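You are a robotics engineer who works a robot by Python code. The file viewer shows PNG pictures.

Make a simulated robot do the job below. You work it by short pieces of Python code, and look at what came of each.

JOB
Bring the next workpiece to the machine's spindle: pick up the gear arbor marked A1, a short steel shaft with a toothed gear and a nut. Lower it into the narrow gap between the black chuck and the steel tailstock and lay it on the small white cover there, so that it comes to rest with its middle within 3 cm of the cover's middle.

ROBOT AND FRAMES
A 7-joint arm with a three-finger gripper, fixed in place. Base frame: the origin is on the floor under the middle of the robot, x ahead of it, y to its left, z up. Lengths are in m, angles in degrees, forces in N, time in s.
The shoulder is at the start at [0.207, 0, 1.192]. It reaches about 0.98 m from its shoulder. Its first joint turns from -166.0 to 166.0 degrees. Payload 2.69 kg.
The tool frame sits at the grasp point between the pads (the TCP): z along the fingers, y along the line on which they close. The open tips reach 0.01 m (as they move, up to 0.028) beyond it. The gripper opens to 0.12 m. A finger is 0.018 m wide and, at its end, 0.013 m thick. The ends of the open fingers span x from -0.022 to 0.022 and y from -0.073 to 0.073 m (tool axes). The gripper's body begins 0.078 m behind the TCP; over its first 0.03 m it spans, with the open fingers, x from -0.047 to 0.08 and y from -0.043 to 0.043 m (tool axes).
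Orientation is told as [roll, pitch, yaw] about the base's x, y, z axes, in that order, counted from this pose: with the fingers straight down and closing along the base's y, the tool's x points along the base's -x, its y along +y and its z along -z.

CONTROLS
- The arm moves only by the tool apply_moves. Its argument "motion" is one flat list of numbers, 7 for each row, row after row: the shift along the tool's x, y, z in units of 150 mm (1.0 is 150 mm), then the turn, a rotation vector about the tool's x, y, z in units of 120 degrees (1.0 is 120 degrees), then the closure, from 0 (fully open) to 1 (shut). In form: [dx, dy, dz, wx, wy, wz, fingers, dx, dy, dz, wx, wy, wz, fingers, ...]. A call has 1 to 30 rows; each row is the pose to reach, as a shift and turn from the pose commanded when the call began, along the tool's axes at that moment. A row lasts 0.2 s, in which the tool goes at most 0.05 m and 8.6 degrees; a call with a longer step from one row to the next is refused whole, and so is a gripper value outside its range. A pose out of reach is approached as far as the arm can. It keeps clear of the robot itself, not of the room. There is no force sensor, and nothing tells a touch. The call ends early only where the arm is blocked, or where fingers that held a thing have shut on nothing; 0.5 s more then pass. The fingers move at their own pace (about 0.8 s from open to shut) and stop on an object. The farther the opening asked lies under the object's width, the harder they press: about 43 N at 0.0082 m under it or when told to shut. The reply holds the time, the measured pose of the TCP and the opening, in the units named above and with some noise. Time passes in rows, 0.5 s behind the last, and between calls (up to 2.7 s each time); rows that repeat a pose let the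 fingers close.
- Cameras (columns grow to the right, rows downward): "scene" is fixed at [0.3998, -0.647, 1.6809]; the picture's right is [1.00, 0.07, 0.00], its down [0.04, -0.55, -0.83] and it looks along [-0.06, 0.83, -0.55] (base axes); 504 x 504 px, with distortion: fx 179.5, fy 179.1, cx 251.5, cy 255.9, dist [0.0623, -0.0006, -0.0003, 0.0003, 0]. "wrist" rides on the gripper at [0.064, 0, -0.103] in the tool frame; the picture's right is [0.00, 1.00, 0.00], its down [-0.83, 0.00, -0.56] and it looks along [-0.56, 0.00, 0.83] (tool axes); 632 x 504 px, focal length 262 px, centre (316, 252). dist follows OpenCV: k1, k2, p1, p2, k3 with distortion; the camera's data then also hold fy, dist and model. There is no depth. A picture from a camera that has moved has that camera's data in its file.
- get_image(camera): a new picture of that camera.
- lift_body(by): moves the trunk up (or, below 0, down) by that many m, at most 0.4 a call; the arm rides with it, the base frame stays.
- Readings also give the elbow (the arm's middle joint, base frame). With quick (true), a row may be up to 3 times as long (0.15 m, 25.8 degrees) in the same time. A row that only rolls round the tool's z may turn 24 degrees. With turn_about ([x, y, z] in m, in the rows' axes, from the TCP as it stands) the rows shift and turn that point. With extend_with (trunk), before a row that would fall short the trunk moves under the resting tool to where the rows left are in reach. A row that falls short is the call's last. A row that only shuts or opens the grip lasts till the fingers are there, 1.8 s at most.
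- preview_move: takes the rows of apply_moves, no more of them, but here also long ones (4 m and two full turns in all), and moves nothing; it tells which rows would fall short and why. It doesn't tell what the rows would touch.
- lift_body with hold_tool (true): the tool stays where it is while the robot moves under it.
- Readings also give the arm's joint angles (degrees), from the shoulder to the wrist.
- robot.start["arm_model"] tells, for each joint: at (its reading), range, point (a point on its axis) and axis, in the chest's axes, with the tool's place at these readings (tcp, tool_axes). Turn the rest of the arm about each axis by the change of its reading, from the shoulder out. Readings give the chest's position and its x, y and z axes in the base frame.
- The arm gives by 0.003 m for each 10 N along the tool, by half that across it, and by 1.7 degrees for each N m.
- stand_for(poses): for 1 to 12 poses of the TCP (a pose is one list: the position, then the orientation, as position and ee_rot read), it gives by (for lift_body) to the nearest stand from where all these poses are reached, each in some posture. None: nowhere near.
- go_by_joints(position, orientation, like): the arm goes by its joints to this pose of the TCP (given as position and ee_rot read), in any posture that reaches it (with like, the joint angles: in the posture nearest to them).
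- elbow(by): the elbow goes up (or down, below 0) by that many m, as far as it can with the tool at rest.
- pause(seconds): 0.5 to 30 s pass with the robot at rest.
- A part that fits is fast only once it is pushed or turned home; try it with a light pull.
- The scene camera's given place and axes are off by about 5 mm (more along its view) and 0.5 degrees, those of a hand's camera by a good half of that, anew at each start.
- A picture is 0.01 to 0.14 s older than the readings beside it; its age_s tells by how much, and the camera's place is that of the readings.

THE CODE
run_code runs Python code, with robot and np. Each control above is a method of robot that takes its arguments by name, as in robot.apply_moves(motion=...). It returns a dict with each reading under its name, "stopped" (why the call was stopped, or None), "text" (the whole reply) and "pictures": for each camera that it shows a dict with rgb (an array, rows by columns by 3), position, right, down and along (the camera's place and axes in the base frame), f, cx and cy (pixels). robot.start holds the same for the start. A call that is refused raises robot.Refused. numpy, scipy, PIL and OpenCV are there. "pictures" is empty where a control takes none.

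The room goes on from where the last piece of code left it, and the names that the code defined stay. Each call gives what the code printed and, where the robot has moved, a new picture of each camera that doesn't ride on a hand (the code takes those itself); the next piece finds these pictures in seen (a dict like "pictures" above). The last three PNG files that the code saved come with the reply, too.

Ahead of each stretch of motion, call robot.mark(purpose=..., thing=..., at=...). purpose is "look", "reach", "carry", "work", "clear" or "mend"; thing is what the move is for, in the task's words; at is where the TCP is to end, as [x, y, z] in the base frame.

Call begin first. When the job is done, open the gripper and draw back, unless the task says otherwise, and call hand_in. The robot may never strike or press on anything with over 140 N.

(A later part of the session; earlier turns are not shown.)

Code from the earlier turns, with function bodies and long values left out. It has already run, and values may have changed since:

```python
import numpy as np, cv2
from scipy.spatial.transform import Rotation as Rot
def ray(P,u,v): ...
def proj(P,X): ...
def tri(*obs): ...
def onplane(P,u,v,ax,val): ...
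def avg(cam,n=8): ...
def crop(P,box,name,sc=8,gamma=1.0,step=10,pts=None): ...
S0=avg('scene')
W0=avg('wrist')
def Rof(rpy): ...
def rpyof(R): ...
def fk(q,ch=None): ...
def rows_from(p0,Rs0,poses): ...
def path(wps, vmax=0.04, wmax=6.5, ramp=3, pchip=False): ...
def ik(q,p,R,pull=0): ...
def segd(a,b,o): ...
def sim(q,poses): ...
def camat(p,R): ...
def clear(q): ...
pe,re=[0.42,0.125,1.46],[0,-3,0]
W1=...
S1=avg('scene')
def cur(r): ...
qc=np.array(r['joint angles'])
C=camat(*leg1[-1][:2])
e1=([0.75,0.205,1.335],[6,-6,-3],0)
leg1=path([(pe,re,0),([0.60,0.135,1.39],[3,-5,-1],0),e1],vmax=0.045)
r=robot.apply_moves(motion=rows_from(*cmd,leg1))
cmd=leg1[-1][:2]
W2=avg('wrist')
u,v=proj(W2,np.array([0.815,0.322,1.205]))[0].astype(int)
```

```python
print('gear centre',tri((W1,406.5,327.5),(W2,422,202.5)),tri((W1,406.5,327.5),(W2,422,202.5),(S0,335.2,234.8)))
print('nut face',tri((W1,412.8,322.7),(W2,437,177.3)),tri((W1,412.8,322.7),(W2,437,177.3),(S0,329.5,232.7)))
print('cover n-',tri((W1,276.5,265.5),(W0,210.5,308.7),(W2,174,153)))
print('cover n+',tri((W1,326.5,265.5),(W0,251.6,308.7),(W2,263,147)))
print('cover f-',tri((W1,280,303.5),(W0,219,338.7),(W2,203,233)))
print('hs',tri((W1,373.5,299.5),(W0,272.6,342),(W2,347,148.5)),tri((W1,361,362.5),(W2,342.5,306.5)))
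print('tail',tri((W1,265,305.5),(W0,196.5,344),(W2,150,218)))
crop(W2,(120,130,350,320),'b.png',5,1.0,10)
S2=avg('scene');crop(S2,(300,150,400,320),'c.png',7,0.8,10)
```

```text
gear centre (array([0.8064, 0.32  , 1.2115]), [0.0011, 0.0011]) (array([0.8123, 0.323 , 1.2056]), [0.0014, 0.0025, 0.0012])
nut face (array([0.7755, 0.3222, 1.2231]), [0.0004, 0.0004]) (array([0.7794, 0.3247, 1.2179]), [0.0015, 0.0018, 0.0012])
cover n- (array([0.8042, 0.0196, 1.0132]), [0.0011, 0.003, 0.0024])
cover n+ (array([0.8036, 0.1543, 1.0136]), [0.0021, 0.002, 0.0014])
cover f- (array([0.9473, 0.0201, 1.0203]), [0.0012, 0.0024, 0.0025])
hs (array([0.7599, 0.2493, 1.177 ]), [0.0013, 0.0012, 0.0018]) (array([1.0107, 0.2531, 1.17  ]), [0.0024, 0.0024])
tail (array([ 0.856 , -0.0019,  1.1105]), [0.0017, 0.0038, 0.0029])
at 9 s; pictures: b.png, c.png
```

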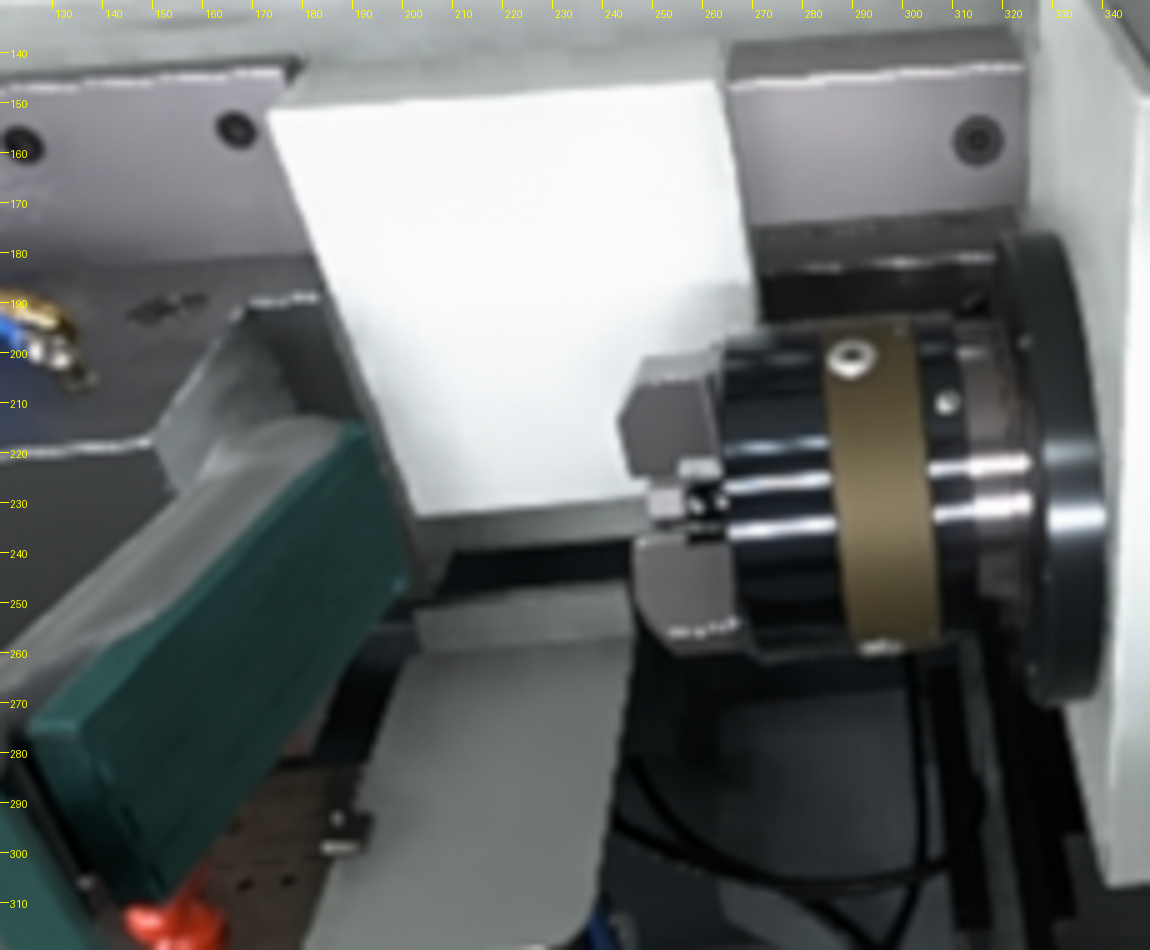

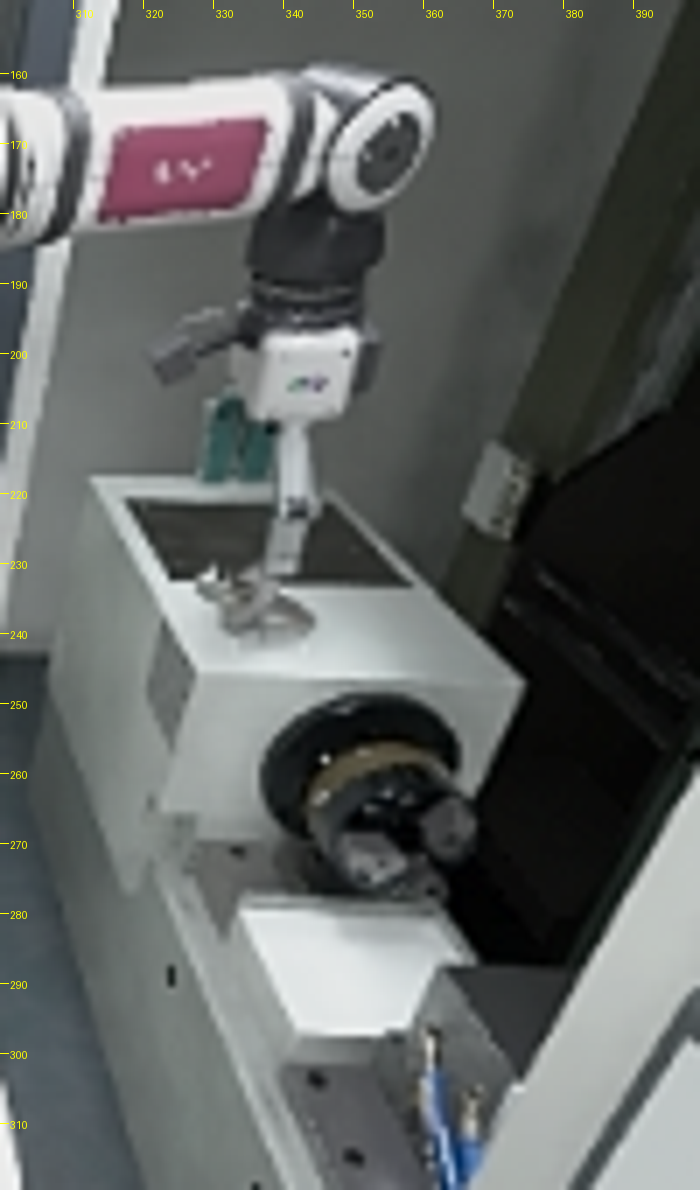

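```python
from scipy.optimize import least_squares
views={'S':S0,'0':W0,'1':W1,'2':W2}
FE={
'cn-':{'S':(342,297.3),'0':(210.5,308.7),'1':(276.5,265.5),'2':(173,152.3)},
'cn+':{'S':(333.6,279.2),'0':(251.6,308.7),'1':(326,265.5),'2':(262.7,145.5)},
'cf-':{'0':(219,338.7),'1':(280,303.5),'2':(202.5,232.7)},
'hn':{'S':(327.7,245.5),'0':(272.6,342),'1':(373.5,299.5),'2':(347,148.5)},
'hf':{'S':(374.5,247.3),'1':(361,362.5),'2':(341.5,306.5)},
'h1':{'S':(324,289),'0':(260,284.5),'1':(331.5,238.3),'2':(272.5,111.7)},
'h2':{'S':(336.2,320.7),'0':(197.5,284),'1':(255,238),'2':(140.3,120)},
's1':{'S':(344.8,303.6),'0':(207.6,306.3),'1':(270.5,263.3),'2':(166.8,155.6)},
's2':{'S':(350,314.8),'0':(188.6,306.2),'1':(247.2,263.2),'2':(124.2,158.5)},
's3':{'S':(333.5,271),'1':(353.8,272.3),'2':(315.3,157.5)},
'ring':{'0':(258.3,341.3),'1':(339.5,303.2),'2':(289.8,201)},
'door':{'S':(285,280),'0':(297.5,223.5),'1':(385,159)},
}
def adj(P,x):
    x=x[6:12] if 'dist' in P else x[:6]
    M=np.stack([P['right'],P['down'],P['along']],1)
    M2=M@Rot.from_rotvec(x[3:6]).as_matrix()
    Q=dict(P);Q['position']=P['position']+M@x[:3];Q['right'],Q['down'],Q['along']=M2.T
    return Q
def bundle():
    names=list(FE)
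    X0=np.concatenate([tri(*[(views[k],*uv) for k,uv in FE[n].items()])[0] for n in names])
    sig=np.r_[[.002]*3,[np.radians(.25)]*3,[.004,.004,.007],[np.radians(.4)]*3]
    def f(x):
        V={k:adj(P,x) for k,P in views.items()}
        res=[x[:12]/sig]
        for i,n in enumerate(names):
            for k,uv in FE[n].items(): res.append((proj(V[k],x[12+3*i:15+3*i])[0]-uv)/0.4)
        return np.concatenate(res)
    o=least_squares(f,np.r_[np.zeros(12),X0],loss='soft_l1',x_scale=0.01)
    print(o.x[:12].round(4),np.sqrt(np.mean(o.fun[12:]**2))*.4)
    for i,n in enumerate(names):print(n,o.x[12+3*i:15+3*i].round(4))
    return o.x[:12]
cal=bundle()
V={k:adj(P,cal) for k,P in views.items()}
print('gear',tri((V['1'],406.5,327.5),(V['2'],421.5,202.5),(V['S'],335.2,234.8)))
print('nut',tri((V['1'],412.8,322.7),(V['2'],437,177.3),(V['S'],329.5,232.7)))
print('end',tri((V['2'],405,232),(V['S'],343,238.3)))
print('jaw',tri((V['1'],312,310),(V['2'],244,220),(V['0'],237.5,346)), onplane(V['2'],243.2,214,2,1.12),onplane(V['2'],246.5,245,2,1.12),onplane(V['2'],248,201,2,1.10),onplane(V['2'],265,197,2,1.10),onplane(V['2'],272,262,2,1.11))
print('tail',tri((V['1'],265,305.5),(V['0'],196.5,344),(V['2'],150,218),(V['S'],362,287.7)))
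print('tailbase',tri((V['1'],269.5,283),(V['2'],168,190)))
print('cover f+',onplane(V['S'],361.5,279.5,2,1.016))
```

```text
[-0.0003  0.0001  0.0001 -0.0026  0.0102  0.0058  0.0001 -0.0003 -0.0049
  0.0041  0.0001 -0.0024] 0.22410360194631773
cn- [0.8047 0.0264 1.0134]
cn+ [0.8036 0.16   1.0151]
cf- [0.9474 0.0272 1.0207]
hn [0.7617 0.2539 1.1774]
hf [1.0041 0.2556 1.1768]
h1 [0.7769 0.177  0.9241]
h2 [ 0.7774 -0.0437  0.9213]
s1 [0.816  0.0063 0.9912]
s2 [ 0.8161 -0.0588  0.99  ]
s3 [0.8283 0.2391 1.014 ]
ring [0.8513 0.1927 1.1066]
door [0.564  0.3131 0.8685]
gear (array([0.8127, 0.3257, 1.2099]), [0.0004, 0.0029, 0.0027])
nut (array([0.7798, 0.3273, 1.2224]), [0.0011, 0.0022, 0.0017])
end (array([0.8628, 0.3264, 1.1885]), [0.0014, 0.0014])
jaw (array([0.8765, 0.1241, 1.1054]), [0.0013, 0.0011, 0.0007]) [0.8575 0.1293 1.12  ] [0.9096 0.1232 1.12  ] [0.8495 0.1355 1.1   ] [0.8457 0.1594 1.1   ] [0.9562 0.1536 1.11  ]
tail (array([0.8587, 0.0025, 1.1071]), [0.0013, 0.0028, 0.0013, 0.0018])
tailbase (array([0.8566, 0.0043, 1.0275]), [0.0008, 0.0008])
cover f+ [0.9547 0.1708 1.016 ]
at 9 s; pictures: none, as the robot has not moved
```

```python
crop(W0,(110,180,230,320),'fl.png',8,0.8,10)
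crop(W0,(420,180,540,345),'fr.png',8,0.8,10)
```

```text
at 9 s; pictures: fl.png, fr.png
```

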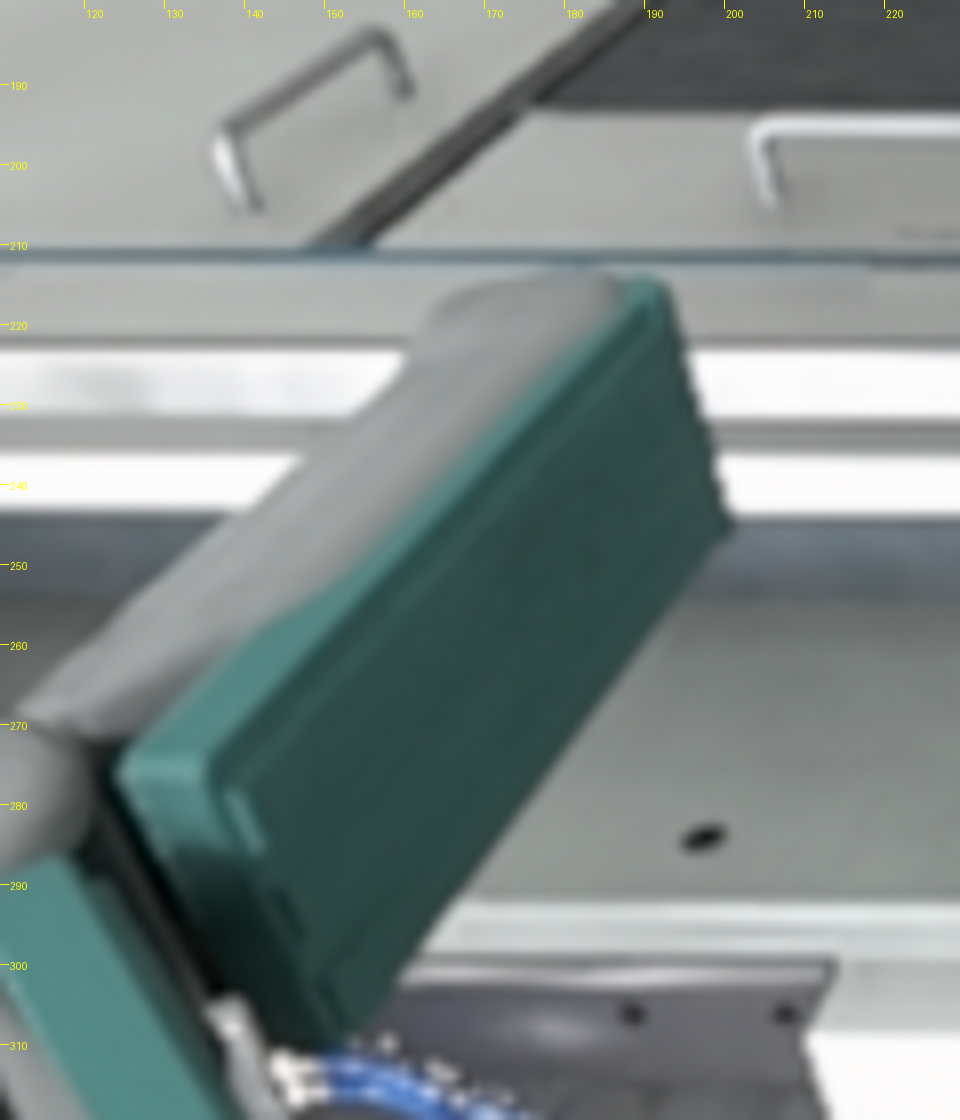

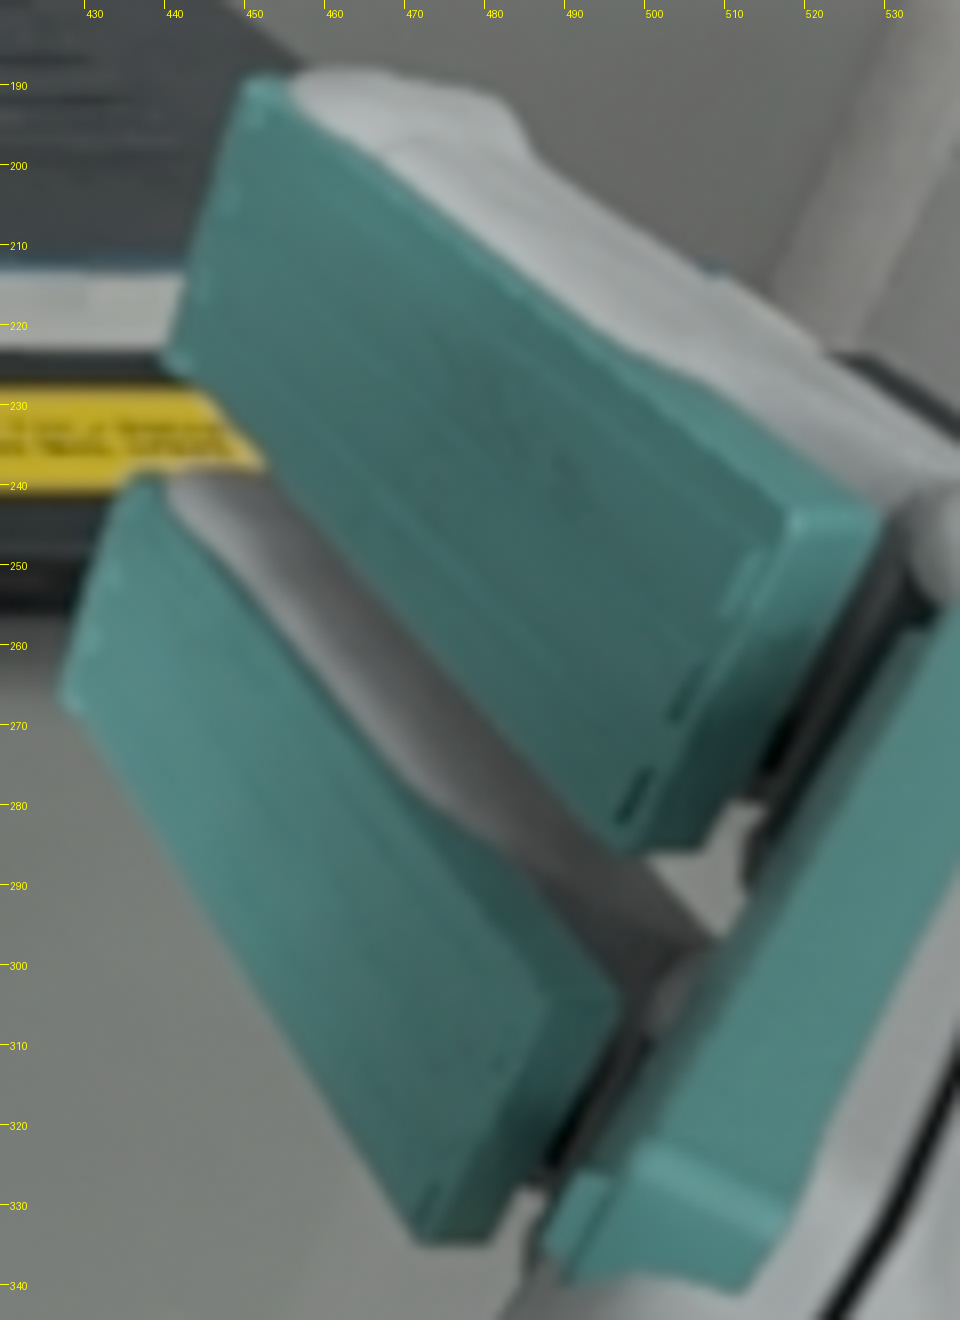

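```python
CT=camat(np.zeros(3),np.eye(3))
FP=[((0.009,-0.06),(192.6,214.5)),((-0.009,-0.06),(201.5,246)),((0.022,0.06),(450,189.5)),((0.004,0.06),(439.3,225)),((-0.004,0.06),(435,239)),((-0.022,0.06),(426.3,267.5))]
print(proj(CT,np.array([[a[0],a[1],0.01] for a,b in FP])))
def bundle():
    names=list(FE)
    X0=np.concatenate([tri(*[(views[k],*uv) for k,uv in FE[n].items()])[0] for n in names])
    sig=np.r_[[.002]*3,[np.radians(.25)]*3,[.004,.004,.007],[np.radians(.4)]*3]
    def f(x):
        V={k:adj(P,x) for k,P in views.items()}
        res=[x[:12]/sig]
        X={n:x[12+3*i:15+3*i] for i,n in enumerate(names)}
        for n in names:
            for k,uv in FE[n].items(): res.append((proj(V[k],X[n])[0]-uv)/0.4)
        for a,b in [('cn-','cn+'),('h1','h2'),('s1','s2'),('hn','hf')]: res.append([(X[a][2]-X[b][2])/0.0003])
        res.append(((proj(adj(CT,x),np.array([[a[0],a[1],0.01] for a,b in FP]))-np.array([b for a,b in FP]))/1.0).ravel())
        return np.concatenate(res)
    o=least_squares(f,np.r_[np.zeros(12),X0],loss='soft_l1',x_scale=0.01)
    print(o.x[:12].round(4),np.sqrt(np.mean(o.fun[12:]**2))*.4,o.fun[-12:].round(1))
    for i,n in enumerate(names):print(n,o.x[12+3*i:15+3*i].round(4))
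    return o.x[:12]
cal=bundle()
V={k:adj(P,cal) for k,P in views.items()}
G=tri((V['1'],406.5,327.5),(V['2'],421.5,202.5),(V['S'],335.2,234.8));print('gear',G)
N=tri((V['1'],412.8,322.7),(V['2'],437,177.3),(V['S'],329.5,232.7));print('nut',N)
E=tri((V['2'],405,232),(V['S'],343,238.3));print('end',E)
def circ(c,a,rad,n=40):
    a=a/np.linalg.norm(a);u=np.cross(a,[0,0,1.]);u/=np.linalg.norm(u);v=np.cross(a,u)
    t=np.linspace(0,2*np.pi,n,endpoint=False)[:,None]
    return c+rad*(np.cos(t)*u+np.sin(t)*v)
ax=E[0]-N[0];print(np.linalg.norm(ax));ax/=np.linalg.norm(ax);print(ax,np.degrees(np.arcsin(ax[2])),np.degrees(np.arctan2(ax[1],ax[0])))
g=N[0]+ax*((G[0]-N[0])@ax);print(g)
pts=np.vstack([circ(g,ax,0.033),circ(g,ax,0.0135),circ(N[0],ax,0.013),circ(E[0],ax,0.01)])
crop(W2,(370,150,470,250),'a.png',9,1.0,10,proj(V['2'],pts))
crop(W1,(380,295,440,360),'b.png',12,1.0,5,proj(V['1'],pts))
crop(S0,(320,222,352,248),'c.png',24,1.0,2,proj(V['S'],pts))
```

```text
[[189.76589574 215.97489055]
 [199.15946792 247.78400413]
 [450.01560701 189.62466931]
 [439.47658    225.31259518]
 [435.30666383 239.43303141]
 [426.88139205 267.96322441]]
[-0.0019  0.0002 -0.0014 -0.0011  0.0081  0.0029  0.0002 -0.0005 -0.0058
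  0.0023 -0.0007 -0.0031] 0.2422166089804353 [-0.3  1.3 -0.1  1.4 -0.3 -0.1 -0.  -0.5  0.1 -0.5  0.5 -0.8]
cn- [0.8033 0.0236 1.0151]
cn+ [0.8026 0.157  1.0152]
cf- [0.9463 0.0243 1.0215]
hn [0.7606 0.2515 1.1776]
hf [1.0021 0.2532 1.1776]
h1 [0.7757 0.1737 0.9237]
h2 [ 0.7759 -0.0467  0.9237]
s1 [0.8148 0.0031 0.9922]
s2 [ 0.8147 -0.0616  0.9922]
s3 [0.827  0.2362 1.014 ]
ring [0.8501 0.1901 1.1071]
door [0.5624 0.3094 0.8686]
gear (array([0.8116, 0.3237, 1.2096]), [0.0003, 0.0027, 0.0025])
nut (array([0.7787, 0.3253, 1.222 ]), [0.001, 0.002, 0.0016])
end (array([0.8616, 0.3244, 1.1883]), [0.0013, 0.0013])
0.08949251365337782
[ 0.92633447 -0.01005671 -0.37656781] -22.12124634385735 -0.6220045331295697
[0.81127171 0.32494639 1.20875915]
at 9 s; pictures: a.png, b.png, c.png
```

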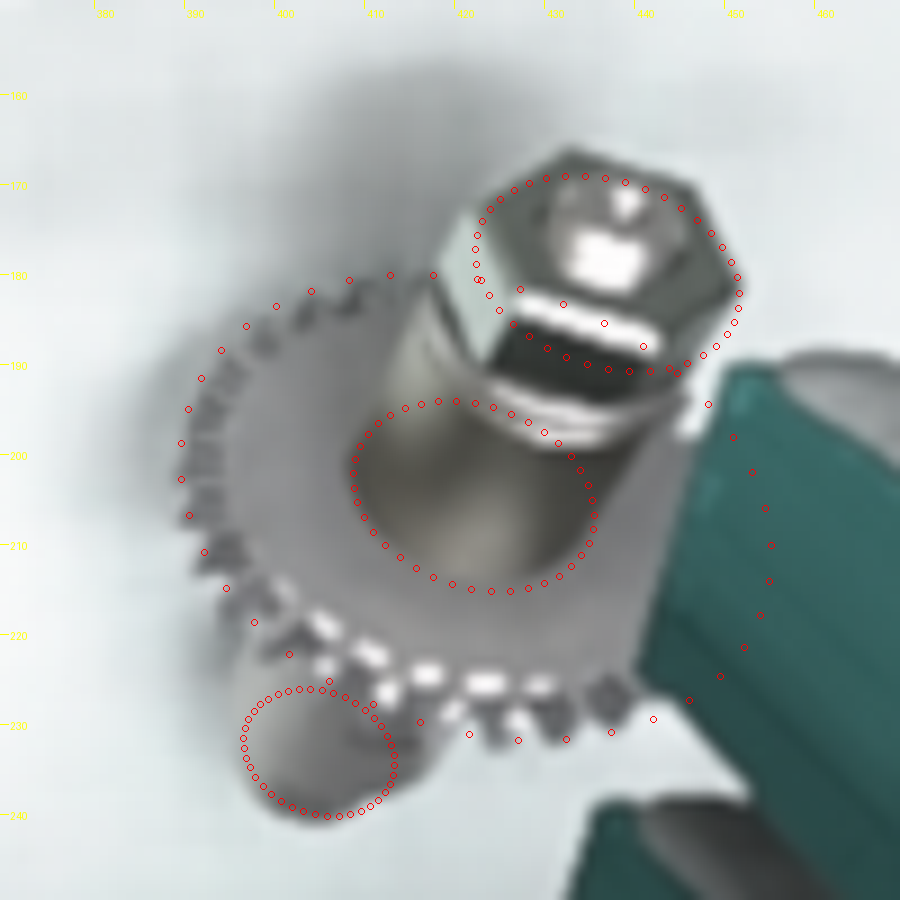

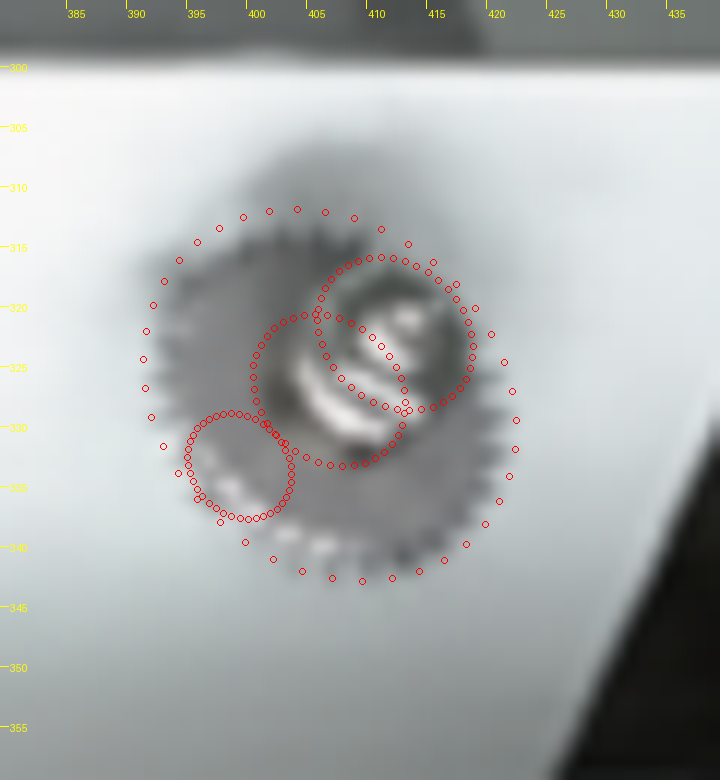

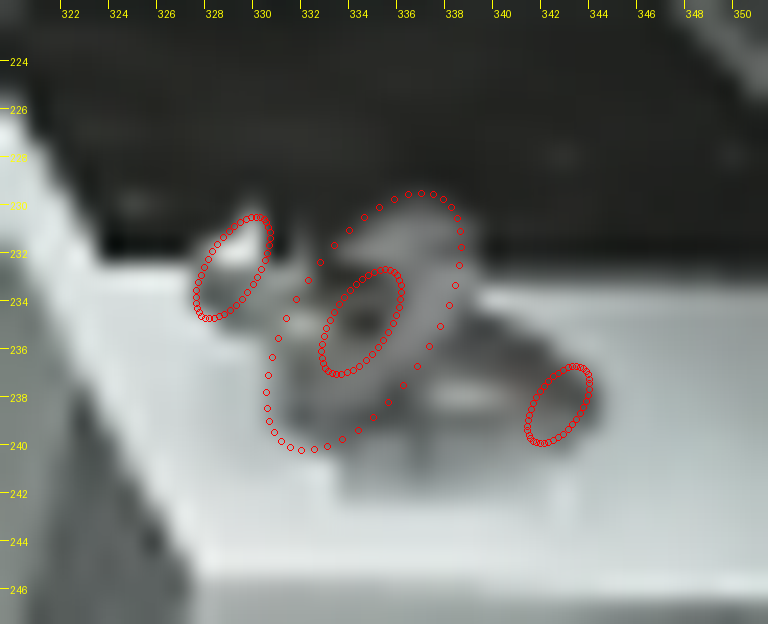

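```python
def onpl(P,u,v,c,n):
    o,d=ray(P,u,v);return o+d*((c-o)@n)/(d@n)
up=np.cross(ax,[0,1,0]);
for uv in [(433,166),(446.5,170),(452,181.5),(442.5,188),(426.5,183),(421.5,173)]:
    X=onpl(V['2'],*uv,N[0],ax)-onpl(V['2'],437,177,N[0],ax);print(round(np.linalg.norm(X),4),round(np.degrees(np.arctan2(X@up,X[1]))))
rg=[11,0,-0.5];Rg=Rof(rg);zt=Rg[:,2]
def grasp_tcp(g,ax,m=0.004,h=0.006): return g-m*ax+0.022*Rg[:,0]+(h-0.028)*zt
T=grasp_tcp(g,ax);print(T)
pre=T-0.045*zt
leg2=path([e1,([0.778,0.288,1.312],[10,-1,-1],0.35),(pre,rg,0.5)],vmax=0.035,ramp=2)
q2=sim(np.array(r['joint angles']),leg2+[(T,Rg,.5)])
pv=robot.preview_move(motion=rows_from(*cmd,leg2+[(T,Rg,.5)]))['text'];print(pv)
if pv.startswith('every') and clear(q2)[1]>0.085:
    robot.mark(purpose='reach',thing='gear arbor A1',at=[float(x) for x in T])
    r=robot.apply_moves(motion=rows_from(*cmd,leg2));print(r['text'])
    cmd=leg2[-1][:2]
    W3=avg('wrist');crop(W3,(0,0,632,504),'w.png',2,1.0,50)
    V['3']=adj(W3,cal)
    u,v=proj(W3,g)[0].astype(int)
    crop(W3,(u-70,v-85,u+70,v+65),'a.png',8,1.0,10,proj(V['3'],pts))
```

```text
0.0137 -87
0.014 -33
0.0135 29
0.0131 88
0.0133 153
0.014 -154
[0.78553058 0.32098096 1.23186122]
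[0.754 0.217 1.334] [ 7. -5. -3.] [-10.  27.  17.  63.  -5.  83.  27.] el [0.42 0.05 1.52] arm 0.154 hand 0.065 err 0.0000
[0.762 0.24  1.332] [ 8. -4. -2.] [-12.  31.  18.  57.  -4.  86.  29.] el [0.43 0.06 1.51] arm 0.145 hand 0.050 err 0.0000
[0.772 0.269 1.324] [ 9. -2. -1.] [-14.  36.  18.  50.  -4.  89.  30.] el [0.46 0.08 1.49] arm 0.135 hand 0.039 err 0.0000
[0.78  0.293 1.307] [10. -1. -1.] [-16.  40.  19.  46.  -4.  90.  31.] el [0.47 0.09 1.47] arm 0.126 hand 0.043 err 0.0000
[0.784 0.306 1.287] [11. -0. -1.] [-17.  42.  19.  46.  -4.  88.  31.] el [0.48 0.1  1.46] arm 0.121 hand 0.048 err 0.0000
[0.785 0.312 1.276] [11.  0. -1.] [-17.  43.  19.  46.  -3.  87.  31.] el [0.48 0.1  1.46] arm 0.119 hand 0.051 err 0.0000
[0.786 0.321 1.232] [11.  0. -1.] [-17.  43.  19.  53.  -3.  79.  31.] el [0.48 0.1  1.45] arm 0.115 hand 0.054 err 0.0000
every row is in reach
clock: 10.5
position: [0.7851, 0.3133, 1.2775]
ee_rot: [11.0, 0.1, -0.6]
opening: 0.0594
joint angles: [-17.3, 42.7, 18.5, 46.1, -2.9, 87.1, 31.2]
elbow: [0.4813, 0.0977, 1.4566]
joints allow a turn about the tool's z of: [150.0, -220.0]
trunk travel left (down, up): [-0.488, 0.098]
chest position: [0.2074, 0.0004, 1.191]
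chest axes: [[1.0, 0.0001, -0.0007], [-0.0001, 1.0, -0.0007], [0.0007, 0.0007, 1.0]]
at 11 s; pictures: scene, w.png, a.png
```

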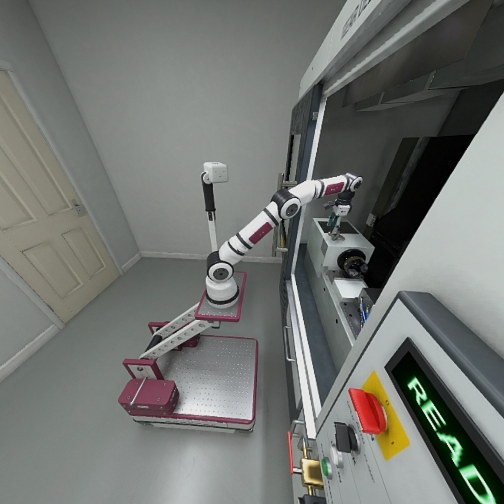

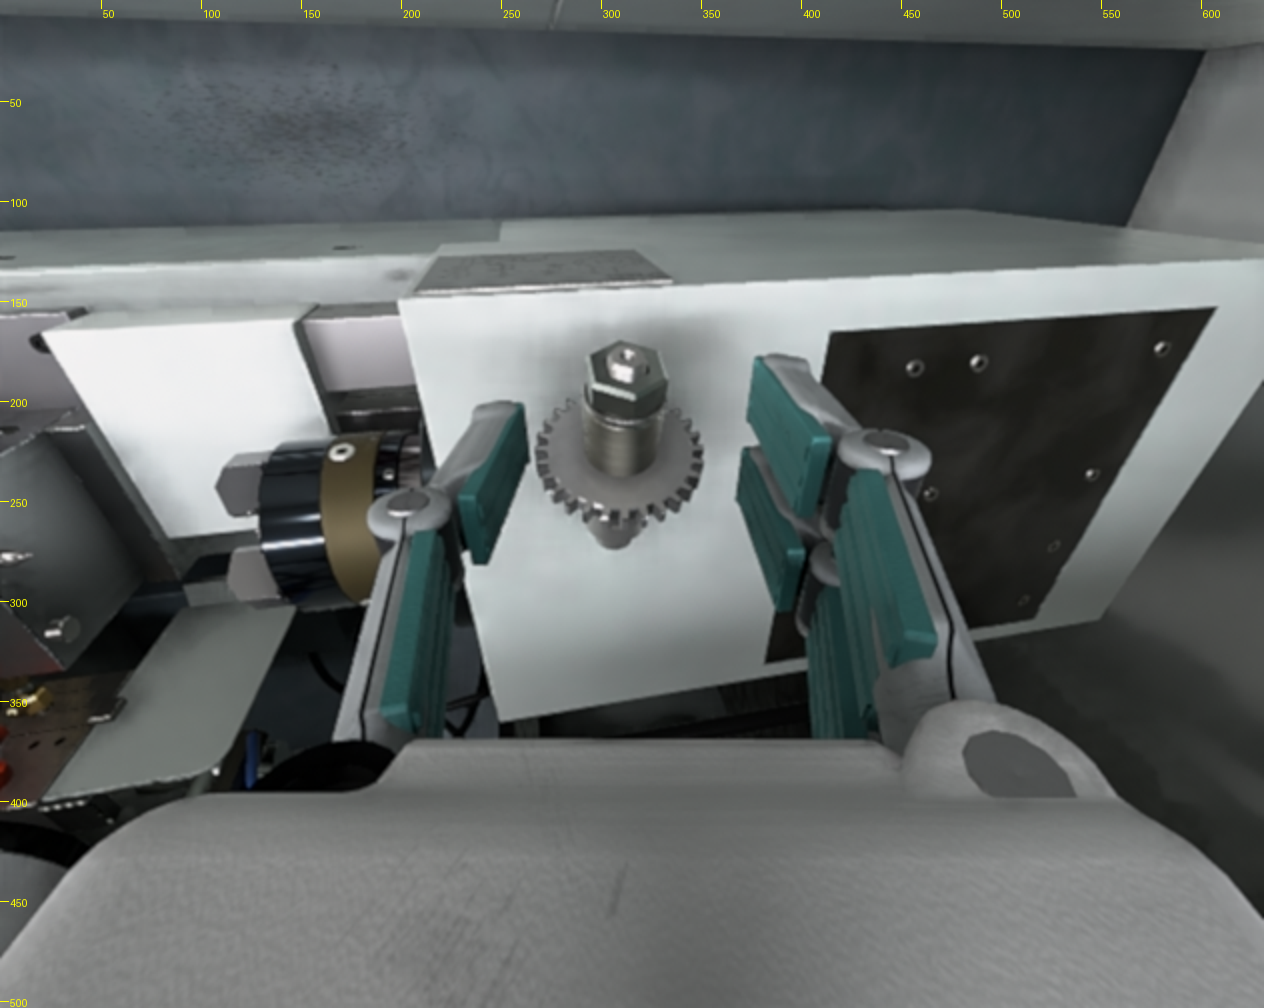

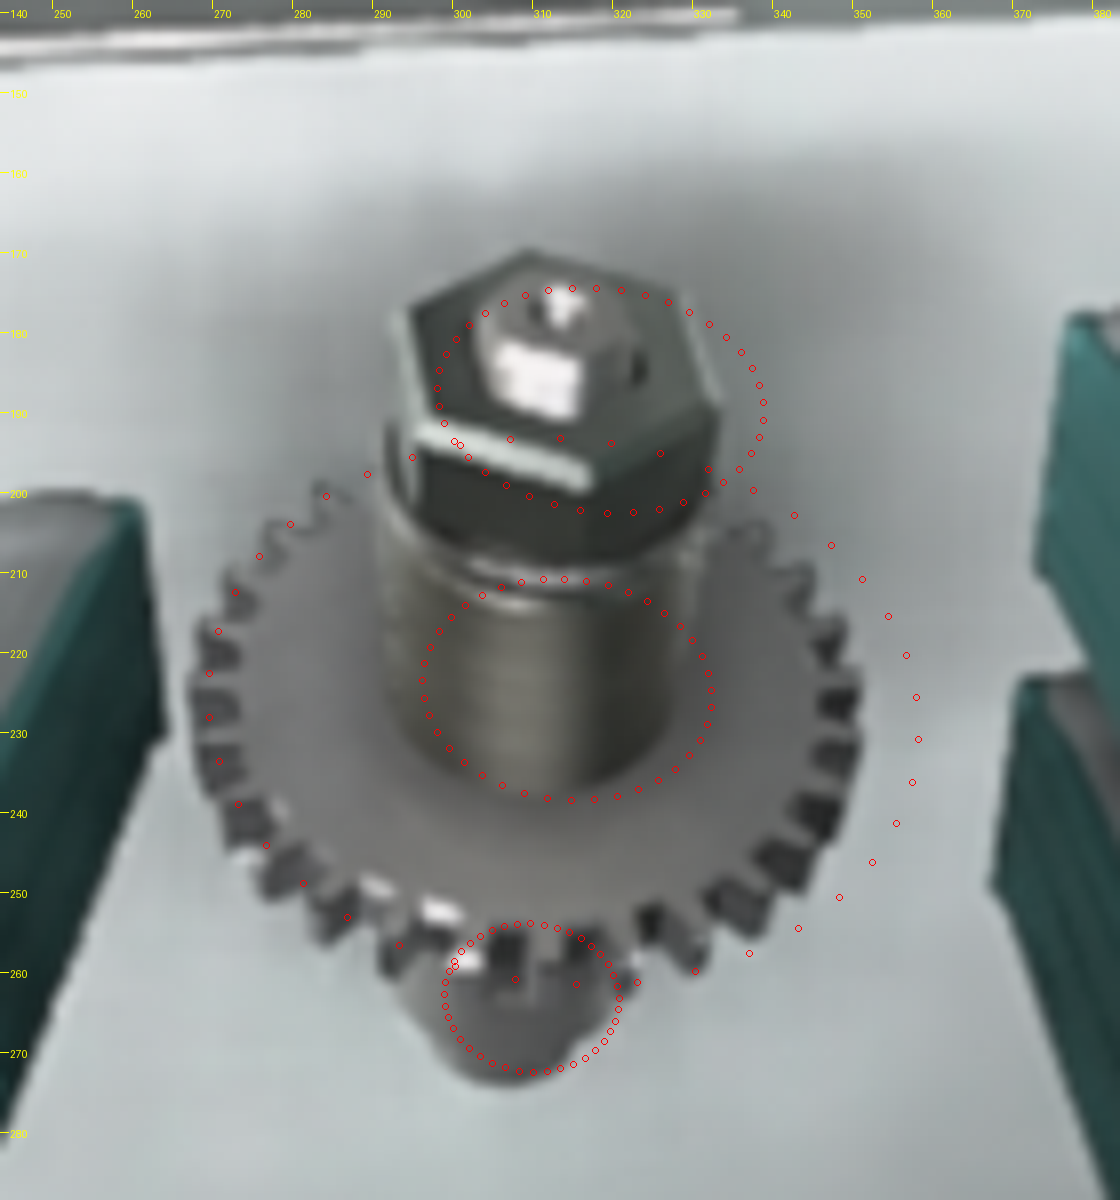

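```python
crop(W3,(0,140,220,345),'a.png',5,1.0,10)
crop(W3,(400,145,620,265),'b.png',5,1.0,10)
crop(W2,(480,140,632,240),'c.png',6,1.0,10)
```

```text
at 11 s; pictures: a.png, b.png, c.png
```

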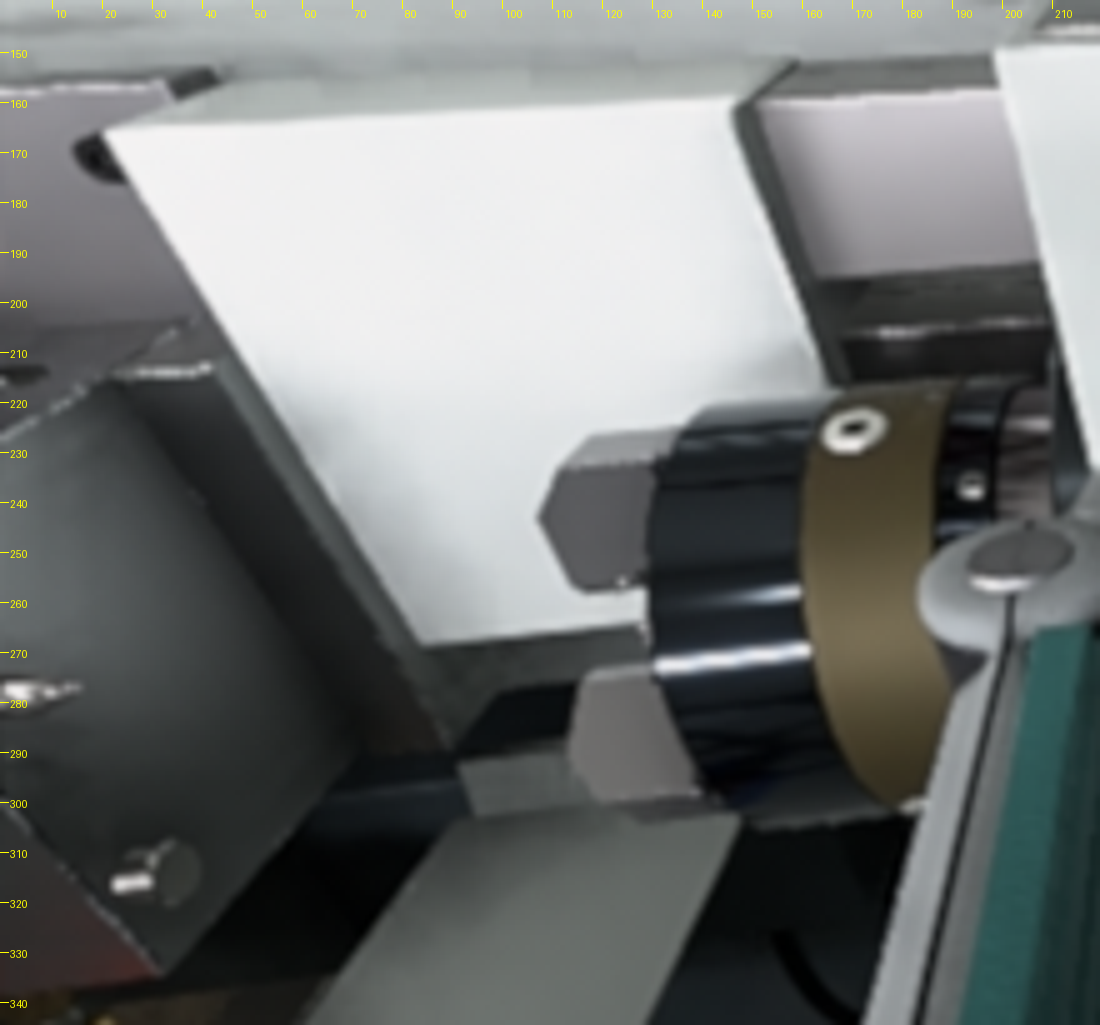

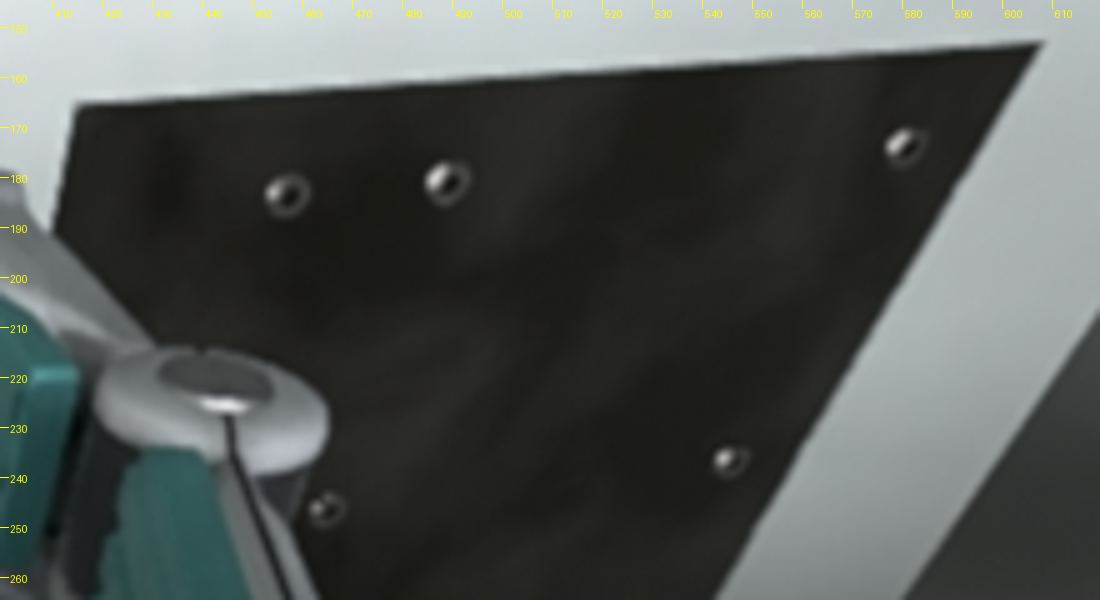

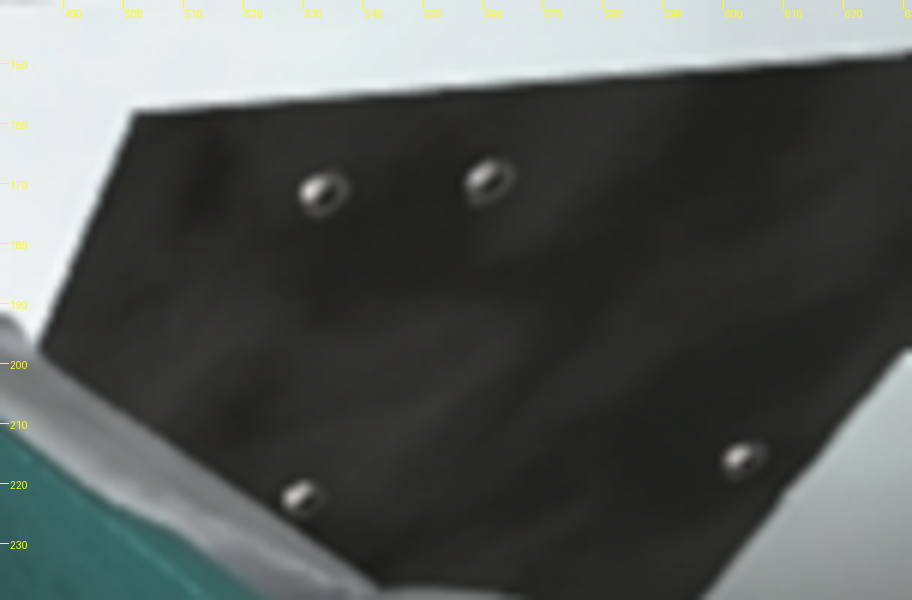

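```python
views['3']=W3
for k,uv in {'cn-':(20,165.5),'cn+':(145.8,159),'cf-':(84.3,268.7),'hn':(198.5,149.3),'hf':(249,360.5),'ring':(170.3,225.3),'h1':(172,123.7)}.items(): FE[k]['3']=uv
FE.update({'m1':{'2':(533.4,171.5),'3':(457,183.5)},'m2':{'2':(561,169.5),'3':(489,180.8)},'m3':{'2':(603.5,215.7),'3':(545.7,236.7)},'m4':{'2':(530.2,222.2),'3':(464.8,246.3)},'mc':{'2':(501.5,157.8),'3':(414.7,165),'S':(323.5,232.5)}})
for i,(a,b) in enumerate(zip([(433,166),(446.5,170),(452,181.5),(442.5,188),(426,184),(421.5,173)],[(309.5,170),(328.5,175),(333.3,189.3),(316.7,199.3),(295.7,193),(293,177.5)])): FE['n%d'%i]={'2':a,'3':b}
def bundle():
    names=list(FE);wk=[k for k in views if k!='S'];nv=len(wk);o0=12+6*nv
    X0=np.concatenate([tri(*[(views[k],*uv) for k,uv in FE[n].items()])[0] for n in names])
    sig=np.r_[[.002]*3,[np.radians(.25)]*3,[.004,.004,.007],[np.radians(.4)]*3,([.0004]*3+[np.radians(.06)]*3)*nv]
    def VV(x):
        V={k:adj(P,x) for k,P in views.items()}
        for i,k in enumerate(wk):V[k]=adj(V[k],x[12+6*i:18+6*i])
        return V
    def f(x):
        V=VV(x)
        res=[x[:o0]/sig]
        X={n:x[o0+3*i:o0+3+3*i] for i,n in enumerate(names)}
        for k in V:
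            ns=[n for n in names if k in FE[n]]
            res.append(((proj(V[k],np.array([X[n] for n in ns]))-np.array([FE[n][k] for n in ns]))/0.4).ravel())
        for a,b in [('cn-','cn+'),('h1','h2'),('s1','s2'),('hn','hf'),('m1','m3'),('m2','m4')]: res.append([(X[a][2]-X[b][2])/0.0003])
        res.append(((proj(adj(CT,x),np.array([[a[0],a[1],0.01] for a,b in FP]))-np.array([b for a,b in FP]))/1.0).ravel())
        return np.concatenate(res)
    o=least_squares(f,np.r_[np.zeros(o0),X0],loss='soft_l1',x_scale=0.01)
    print(o.x[:12].round(4),np.sqrt(np.mean(o.fun[o0:]**2))*.4,o.fun[-12:].round(1));print(o.x[12:o0].reshape(-1,6).round(4))
    X={n:o.x[o0+3*i:o0+3+3*i] for i,n in enumerate(names)}
    for n in names:print(n,X[n].round(4))
    return o.x[:12],VV(o.x),X
cal,V,X=bundle()
Nn=np.mean([X['n%d'%i] for i in range(6)],0);print('nut',Nn)
print('gear',tri((V['2'],421.5,202.5),(V['3'],309.5,224)),tri((V['1'],406.5,327.5),(V['2'],421.5,202.5),(V['3'],309.5,224)))
print('end',tri((V['2'],404.5,233),(V['3'],307,265),(V['S'],343,238.3)))
print('stud',tri((V['2'],438.5,172),(V['3'],313,176.5)))
print('jaw1',tri((V['2'],243.2,214),(V['3'],107,243)),'jaw2',tri((V['2'],246.5,250),(V['3'],113,290)))
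print('jawfront',tri((V['2'],248.5,200.7),(V['3'],117.5,226.5)))
print('tail far top',tri((V['1'],268.5,334.5),(V['3'],32,334)))
print('tail pin',tri((V['1'],273,313),(V['3'],15,277),(V['0'],206,348.5)))
print('tail bolt',tri((V['1'],272,328),(V['3'],35,314)))
print('tailbase',tri((V['1'],269.5,283),(V['2'],168,190),(V['3'],22,214.5)))
CTc=adj(CT,cal)
for y,uv in [(-0.0297,(261.3,201)),(-0.0297,(264.3,231)),(0.0297,(376.8,177.8)),(0.0297,(372.7,210)),(0.0297,(370.8,223.3)),(0.0297,(367.2,249.5))]: print(onplane(CTc,*uv,1,y))
for x,uv in [(0.009,(261.3,201)),(-0.009,(264.3,231)),(0.022,(376.8,177.8)),(0.004,(372.7,210)),(-.004,(370.8,223.3)),(-0.022,(367.2,249.5)),(0.007,(184,258)),(0.02,(465,229))]: print(onplane(CTc,*uv,0,x))
```

```text
[-0.0009  0.0004 -0.0014 -0.0009  0.0023 -0.0013  0.0007 -0.0009 -0.0041
  0.0017  0.0002 -0.0034] 0.2497666077064572 [-0.3  0.6 -0.1  0.7 -0.2 -0.1  0.  -0.3  0.2 -0.3  0.5 -0.5]
[[ 0.0001 -0.0001  0.      0.0006  0.0007 -0.0002]
 [-0.      0.0002  0.0001 -0.0018 -0.0003 -0.0001]
 [-0.0003  0.0002 -0.0006 -0.0001 -0.0008  0.0005]
 [ 0.0002 -0.0004  0.0004  0.0005  0.0005  0.0001]]
cn- [0.8021 0.0213 1.0188]
cn+ [0.8014 0.1538 1.0188]
cf- [0.95   0.02   1.0176]
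hn [0.7608 0.25   1.1783]
hf [1.0013 0.2501 1.1784]
h1 [0.7749 0.1698 0.9276]
h2 [ 0.775  -0.0495  0.9275]
s1 [8.139e-01 7.000e-04 9.955e-01]
s2 [ 0.8139 -0.064   0.9955]
s3 [0.8261 0.2332 1.0164]
ring [0.8502 0.1882 1.1072]
door [0.5637 0.3054 0.8676]
m1 [0.7999 0.4613 1.1776]
m2 [0.799  0.4918 1.1796]
m3 [0.8706 0.596  1.1776]
m4 [0.869  0.4918 1.1796]
mc [0.7807 0.415  1.1789]
n0 [0.7687 0.3208 1.2152]
n1 [0.7715 0.3323 1.219 ]
n2 [0.7763 0.3323 1.2317]
n3 [0.7785 0.3207 1.2391]
n4 [0.7771 0.3096 1.2311]
n5 [0.772  0.3097 1.2186]
nut [0.77401396 0.32091745 1.22578813]
gear (array([0.808 , 0.3208, 1.2116]), [0.0007, 0.0007]) (array([0.8073, 0.3202, 1.213 ]), [0.0004, 0.0009, 0.0007])
end (array([0.8614, 0.3214, 1.1898]), [0.0011, 0.0003, 0.0009])
stud (array([0.7695, 0.3211, 1.226 ]), [0.0, 0.0])
jaw1 (array([0.8652, 0.1211, 1.1058]), [0.0004, 0.0004]) jaw2 (array([0.9099, 0.119 , 1.1302]), [0.0008, 0.0008])
jawfront (array([0.8542, 0.1291, 1.0896]), [0.0001, 0.0001])
tail far top (array([ 0.9762, -0.0035,  1.1108]), [0.0011, 0.0011])
tail pin (array([0.8995, 0.0132, 1.099 ]), [0.0009, 0.0008, 0.0014])
tail bolt (array([0.9519, 0.0084, 1.1055]), [0.0025, 0.0025])
tailbase (array([ 0.8567, -0.0017,  1.0286]), [0.0007, 0.0015, 0.0012])
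[ 0.0094 -0.0297  0.0264]
[-0.0079 -0.0297  0.0247]
[0.0225 0.0297 0.0248]
[0.0052 0.0297 0.0244]
[-0.0029  0.0297  0.0247]
[-0.0205  0.0297  0.025 ]
[ 0.009  -0.0299  0.0272]
[-0.009  -0.0301  0.0266]
[0.022  0.03   0.0262]
[0.004  0.0303 0.027 ]
[-0.004   0.0302  0.0267]
[-0.022   0.0303  0.0273]
[ 0.007  -0.0508 -0.0229]
[ 0.02    0.0517 -0.0235]
at 11 s; pictures: none, as the robot has not moved
```

```python
g=np.array([0.8085,0.3208,1.2103]);ax=np.array([np.cos(np.radians(22.3)),0,-np.sin(np.radians(22.3))])
rg0=rg;rg=[11,0,0];Rg=Rof(rg);zt=Rg[:,2]
T=grasp_tcp(g,ax,0.005,0.0065)+np.array([0,-0.0005,-0.0005]);print(T)
leg3=path([(cmd[0],rg0,0.5),(T,rg,0.62)],vmax=0.016,ramp=1.5)
leg3+=[(T,Rg,1.0)]
robot.mark(purpose='reach',thing='gear arbor A1',at=[float(x) for x in T])
r=robot.apply_moves(motion=rows_from(*cmd,leg3));print(len(leg3),r['text'])
cmd=leg3[-1][:2];rG=r
W4=avg('wrist');crop(W4,(0,0,632,504),'w.png',2,1.0,50)
crop(W4,(230,160,400,350),'a.png',6,1.0,10)
```

```text
[0.78187395 0.31619761 1.23280227]
5 clock: 12.2
position: [0.7815, 0.3165, 1.2327]
ee_rot: [10.8, 0.0, -0.2]
opening: 0.0267
joint angles: [-16.7, 41.6, 18.4, 55.3, -2.8, 79.0, 30.6]
elbow: [0.4774, 0.0929, 1.4641]
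joints allow a turn about the tool's z of: [150.0, -220.0]
trunk travel left (down, up): [-0.488, 0.098]
chest position: [0.2075, 0.0004, 1.191]
chest axes: [[1.0, 0.0, -0.0007], [0.0, 1.0, -0.0007], [0.0007, 0.0006, 1.0]]
at 12 s; pictures: scene, w.png, a.png
```

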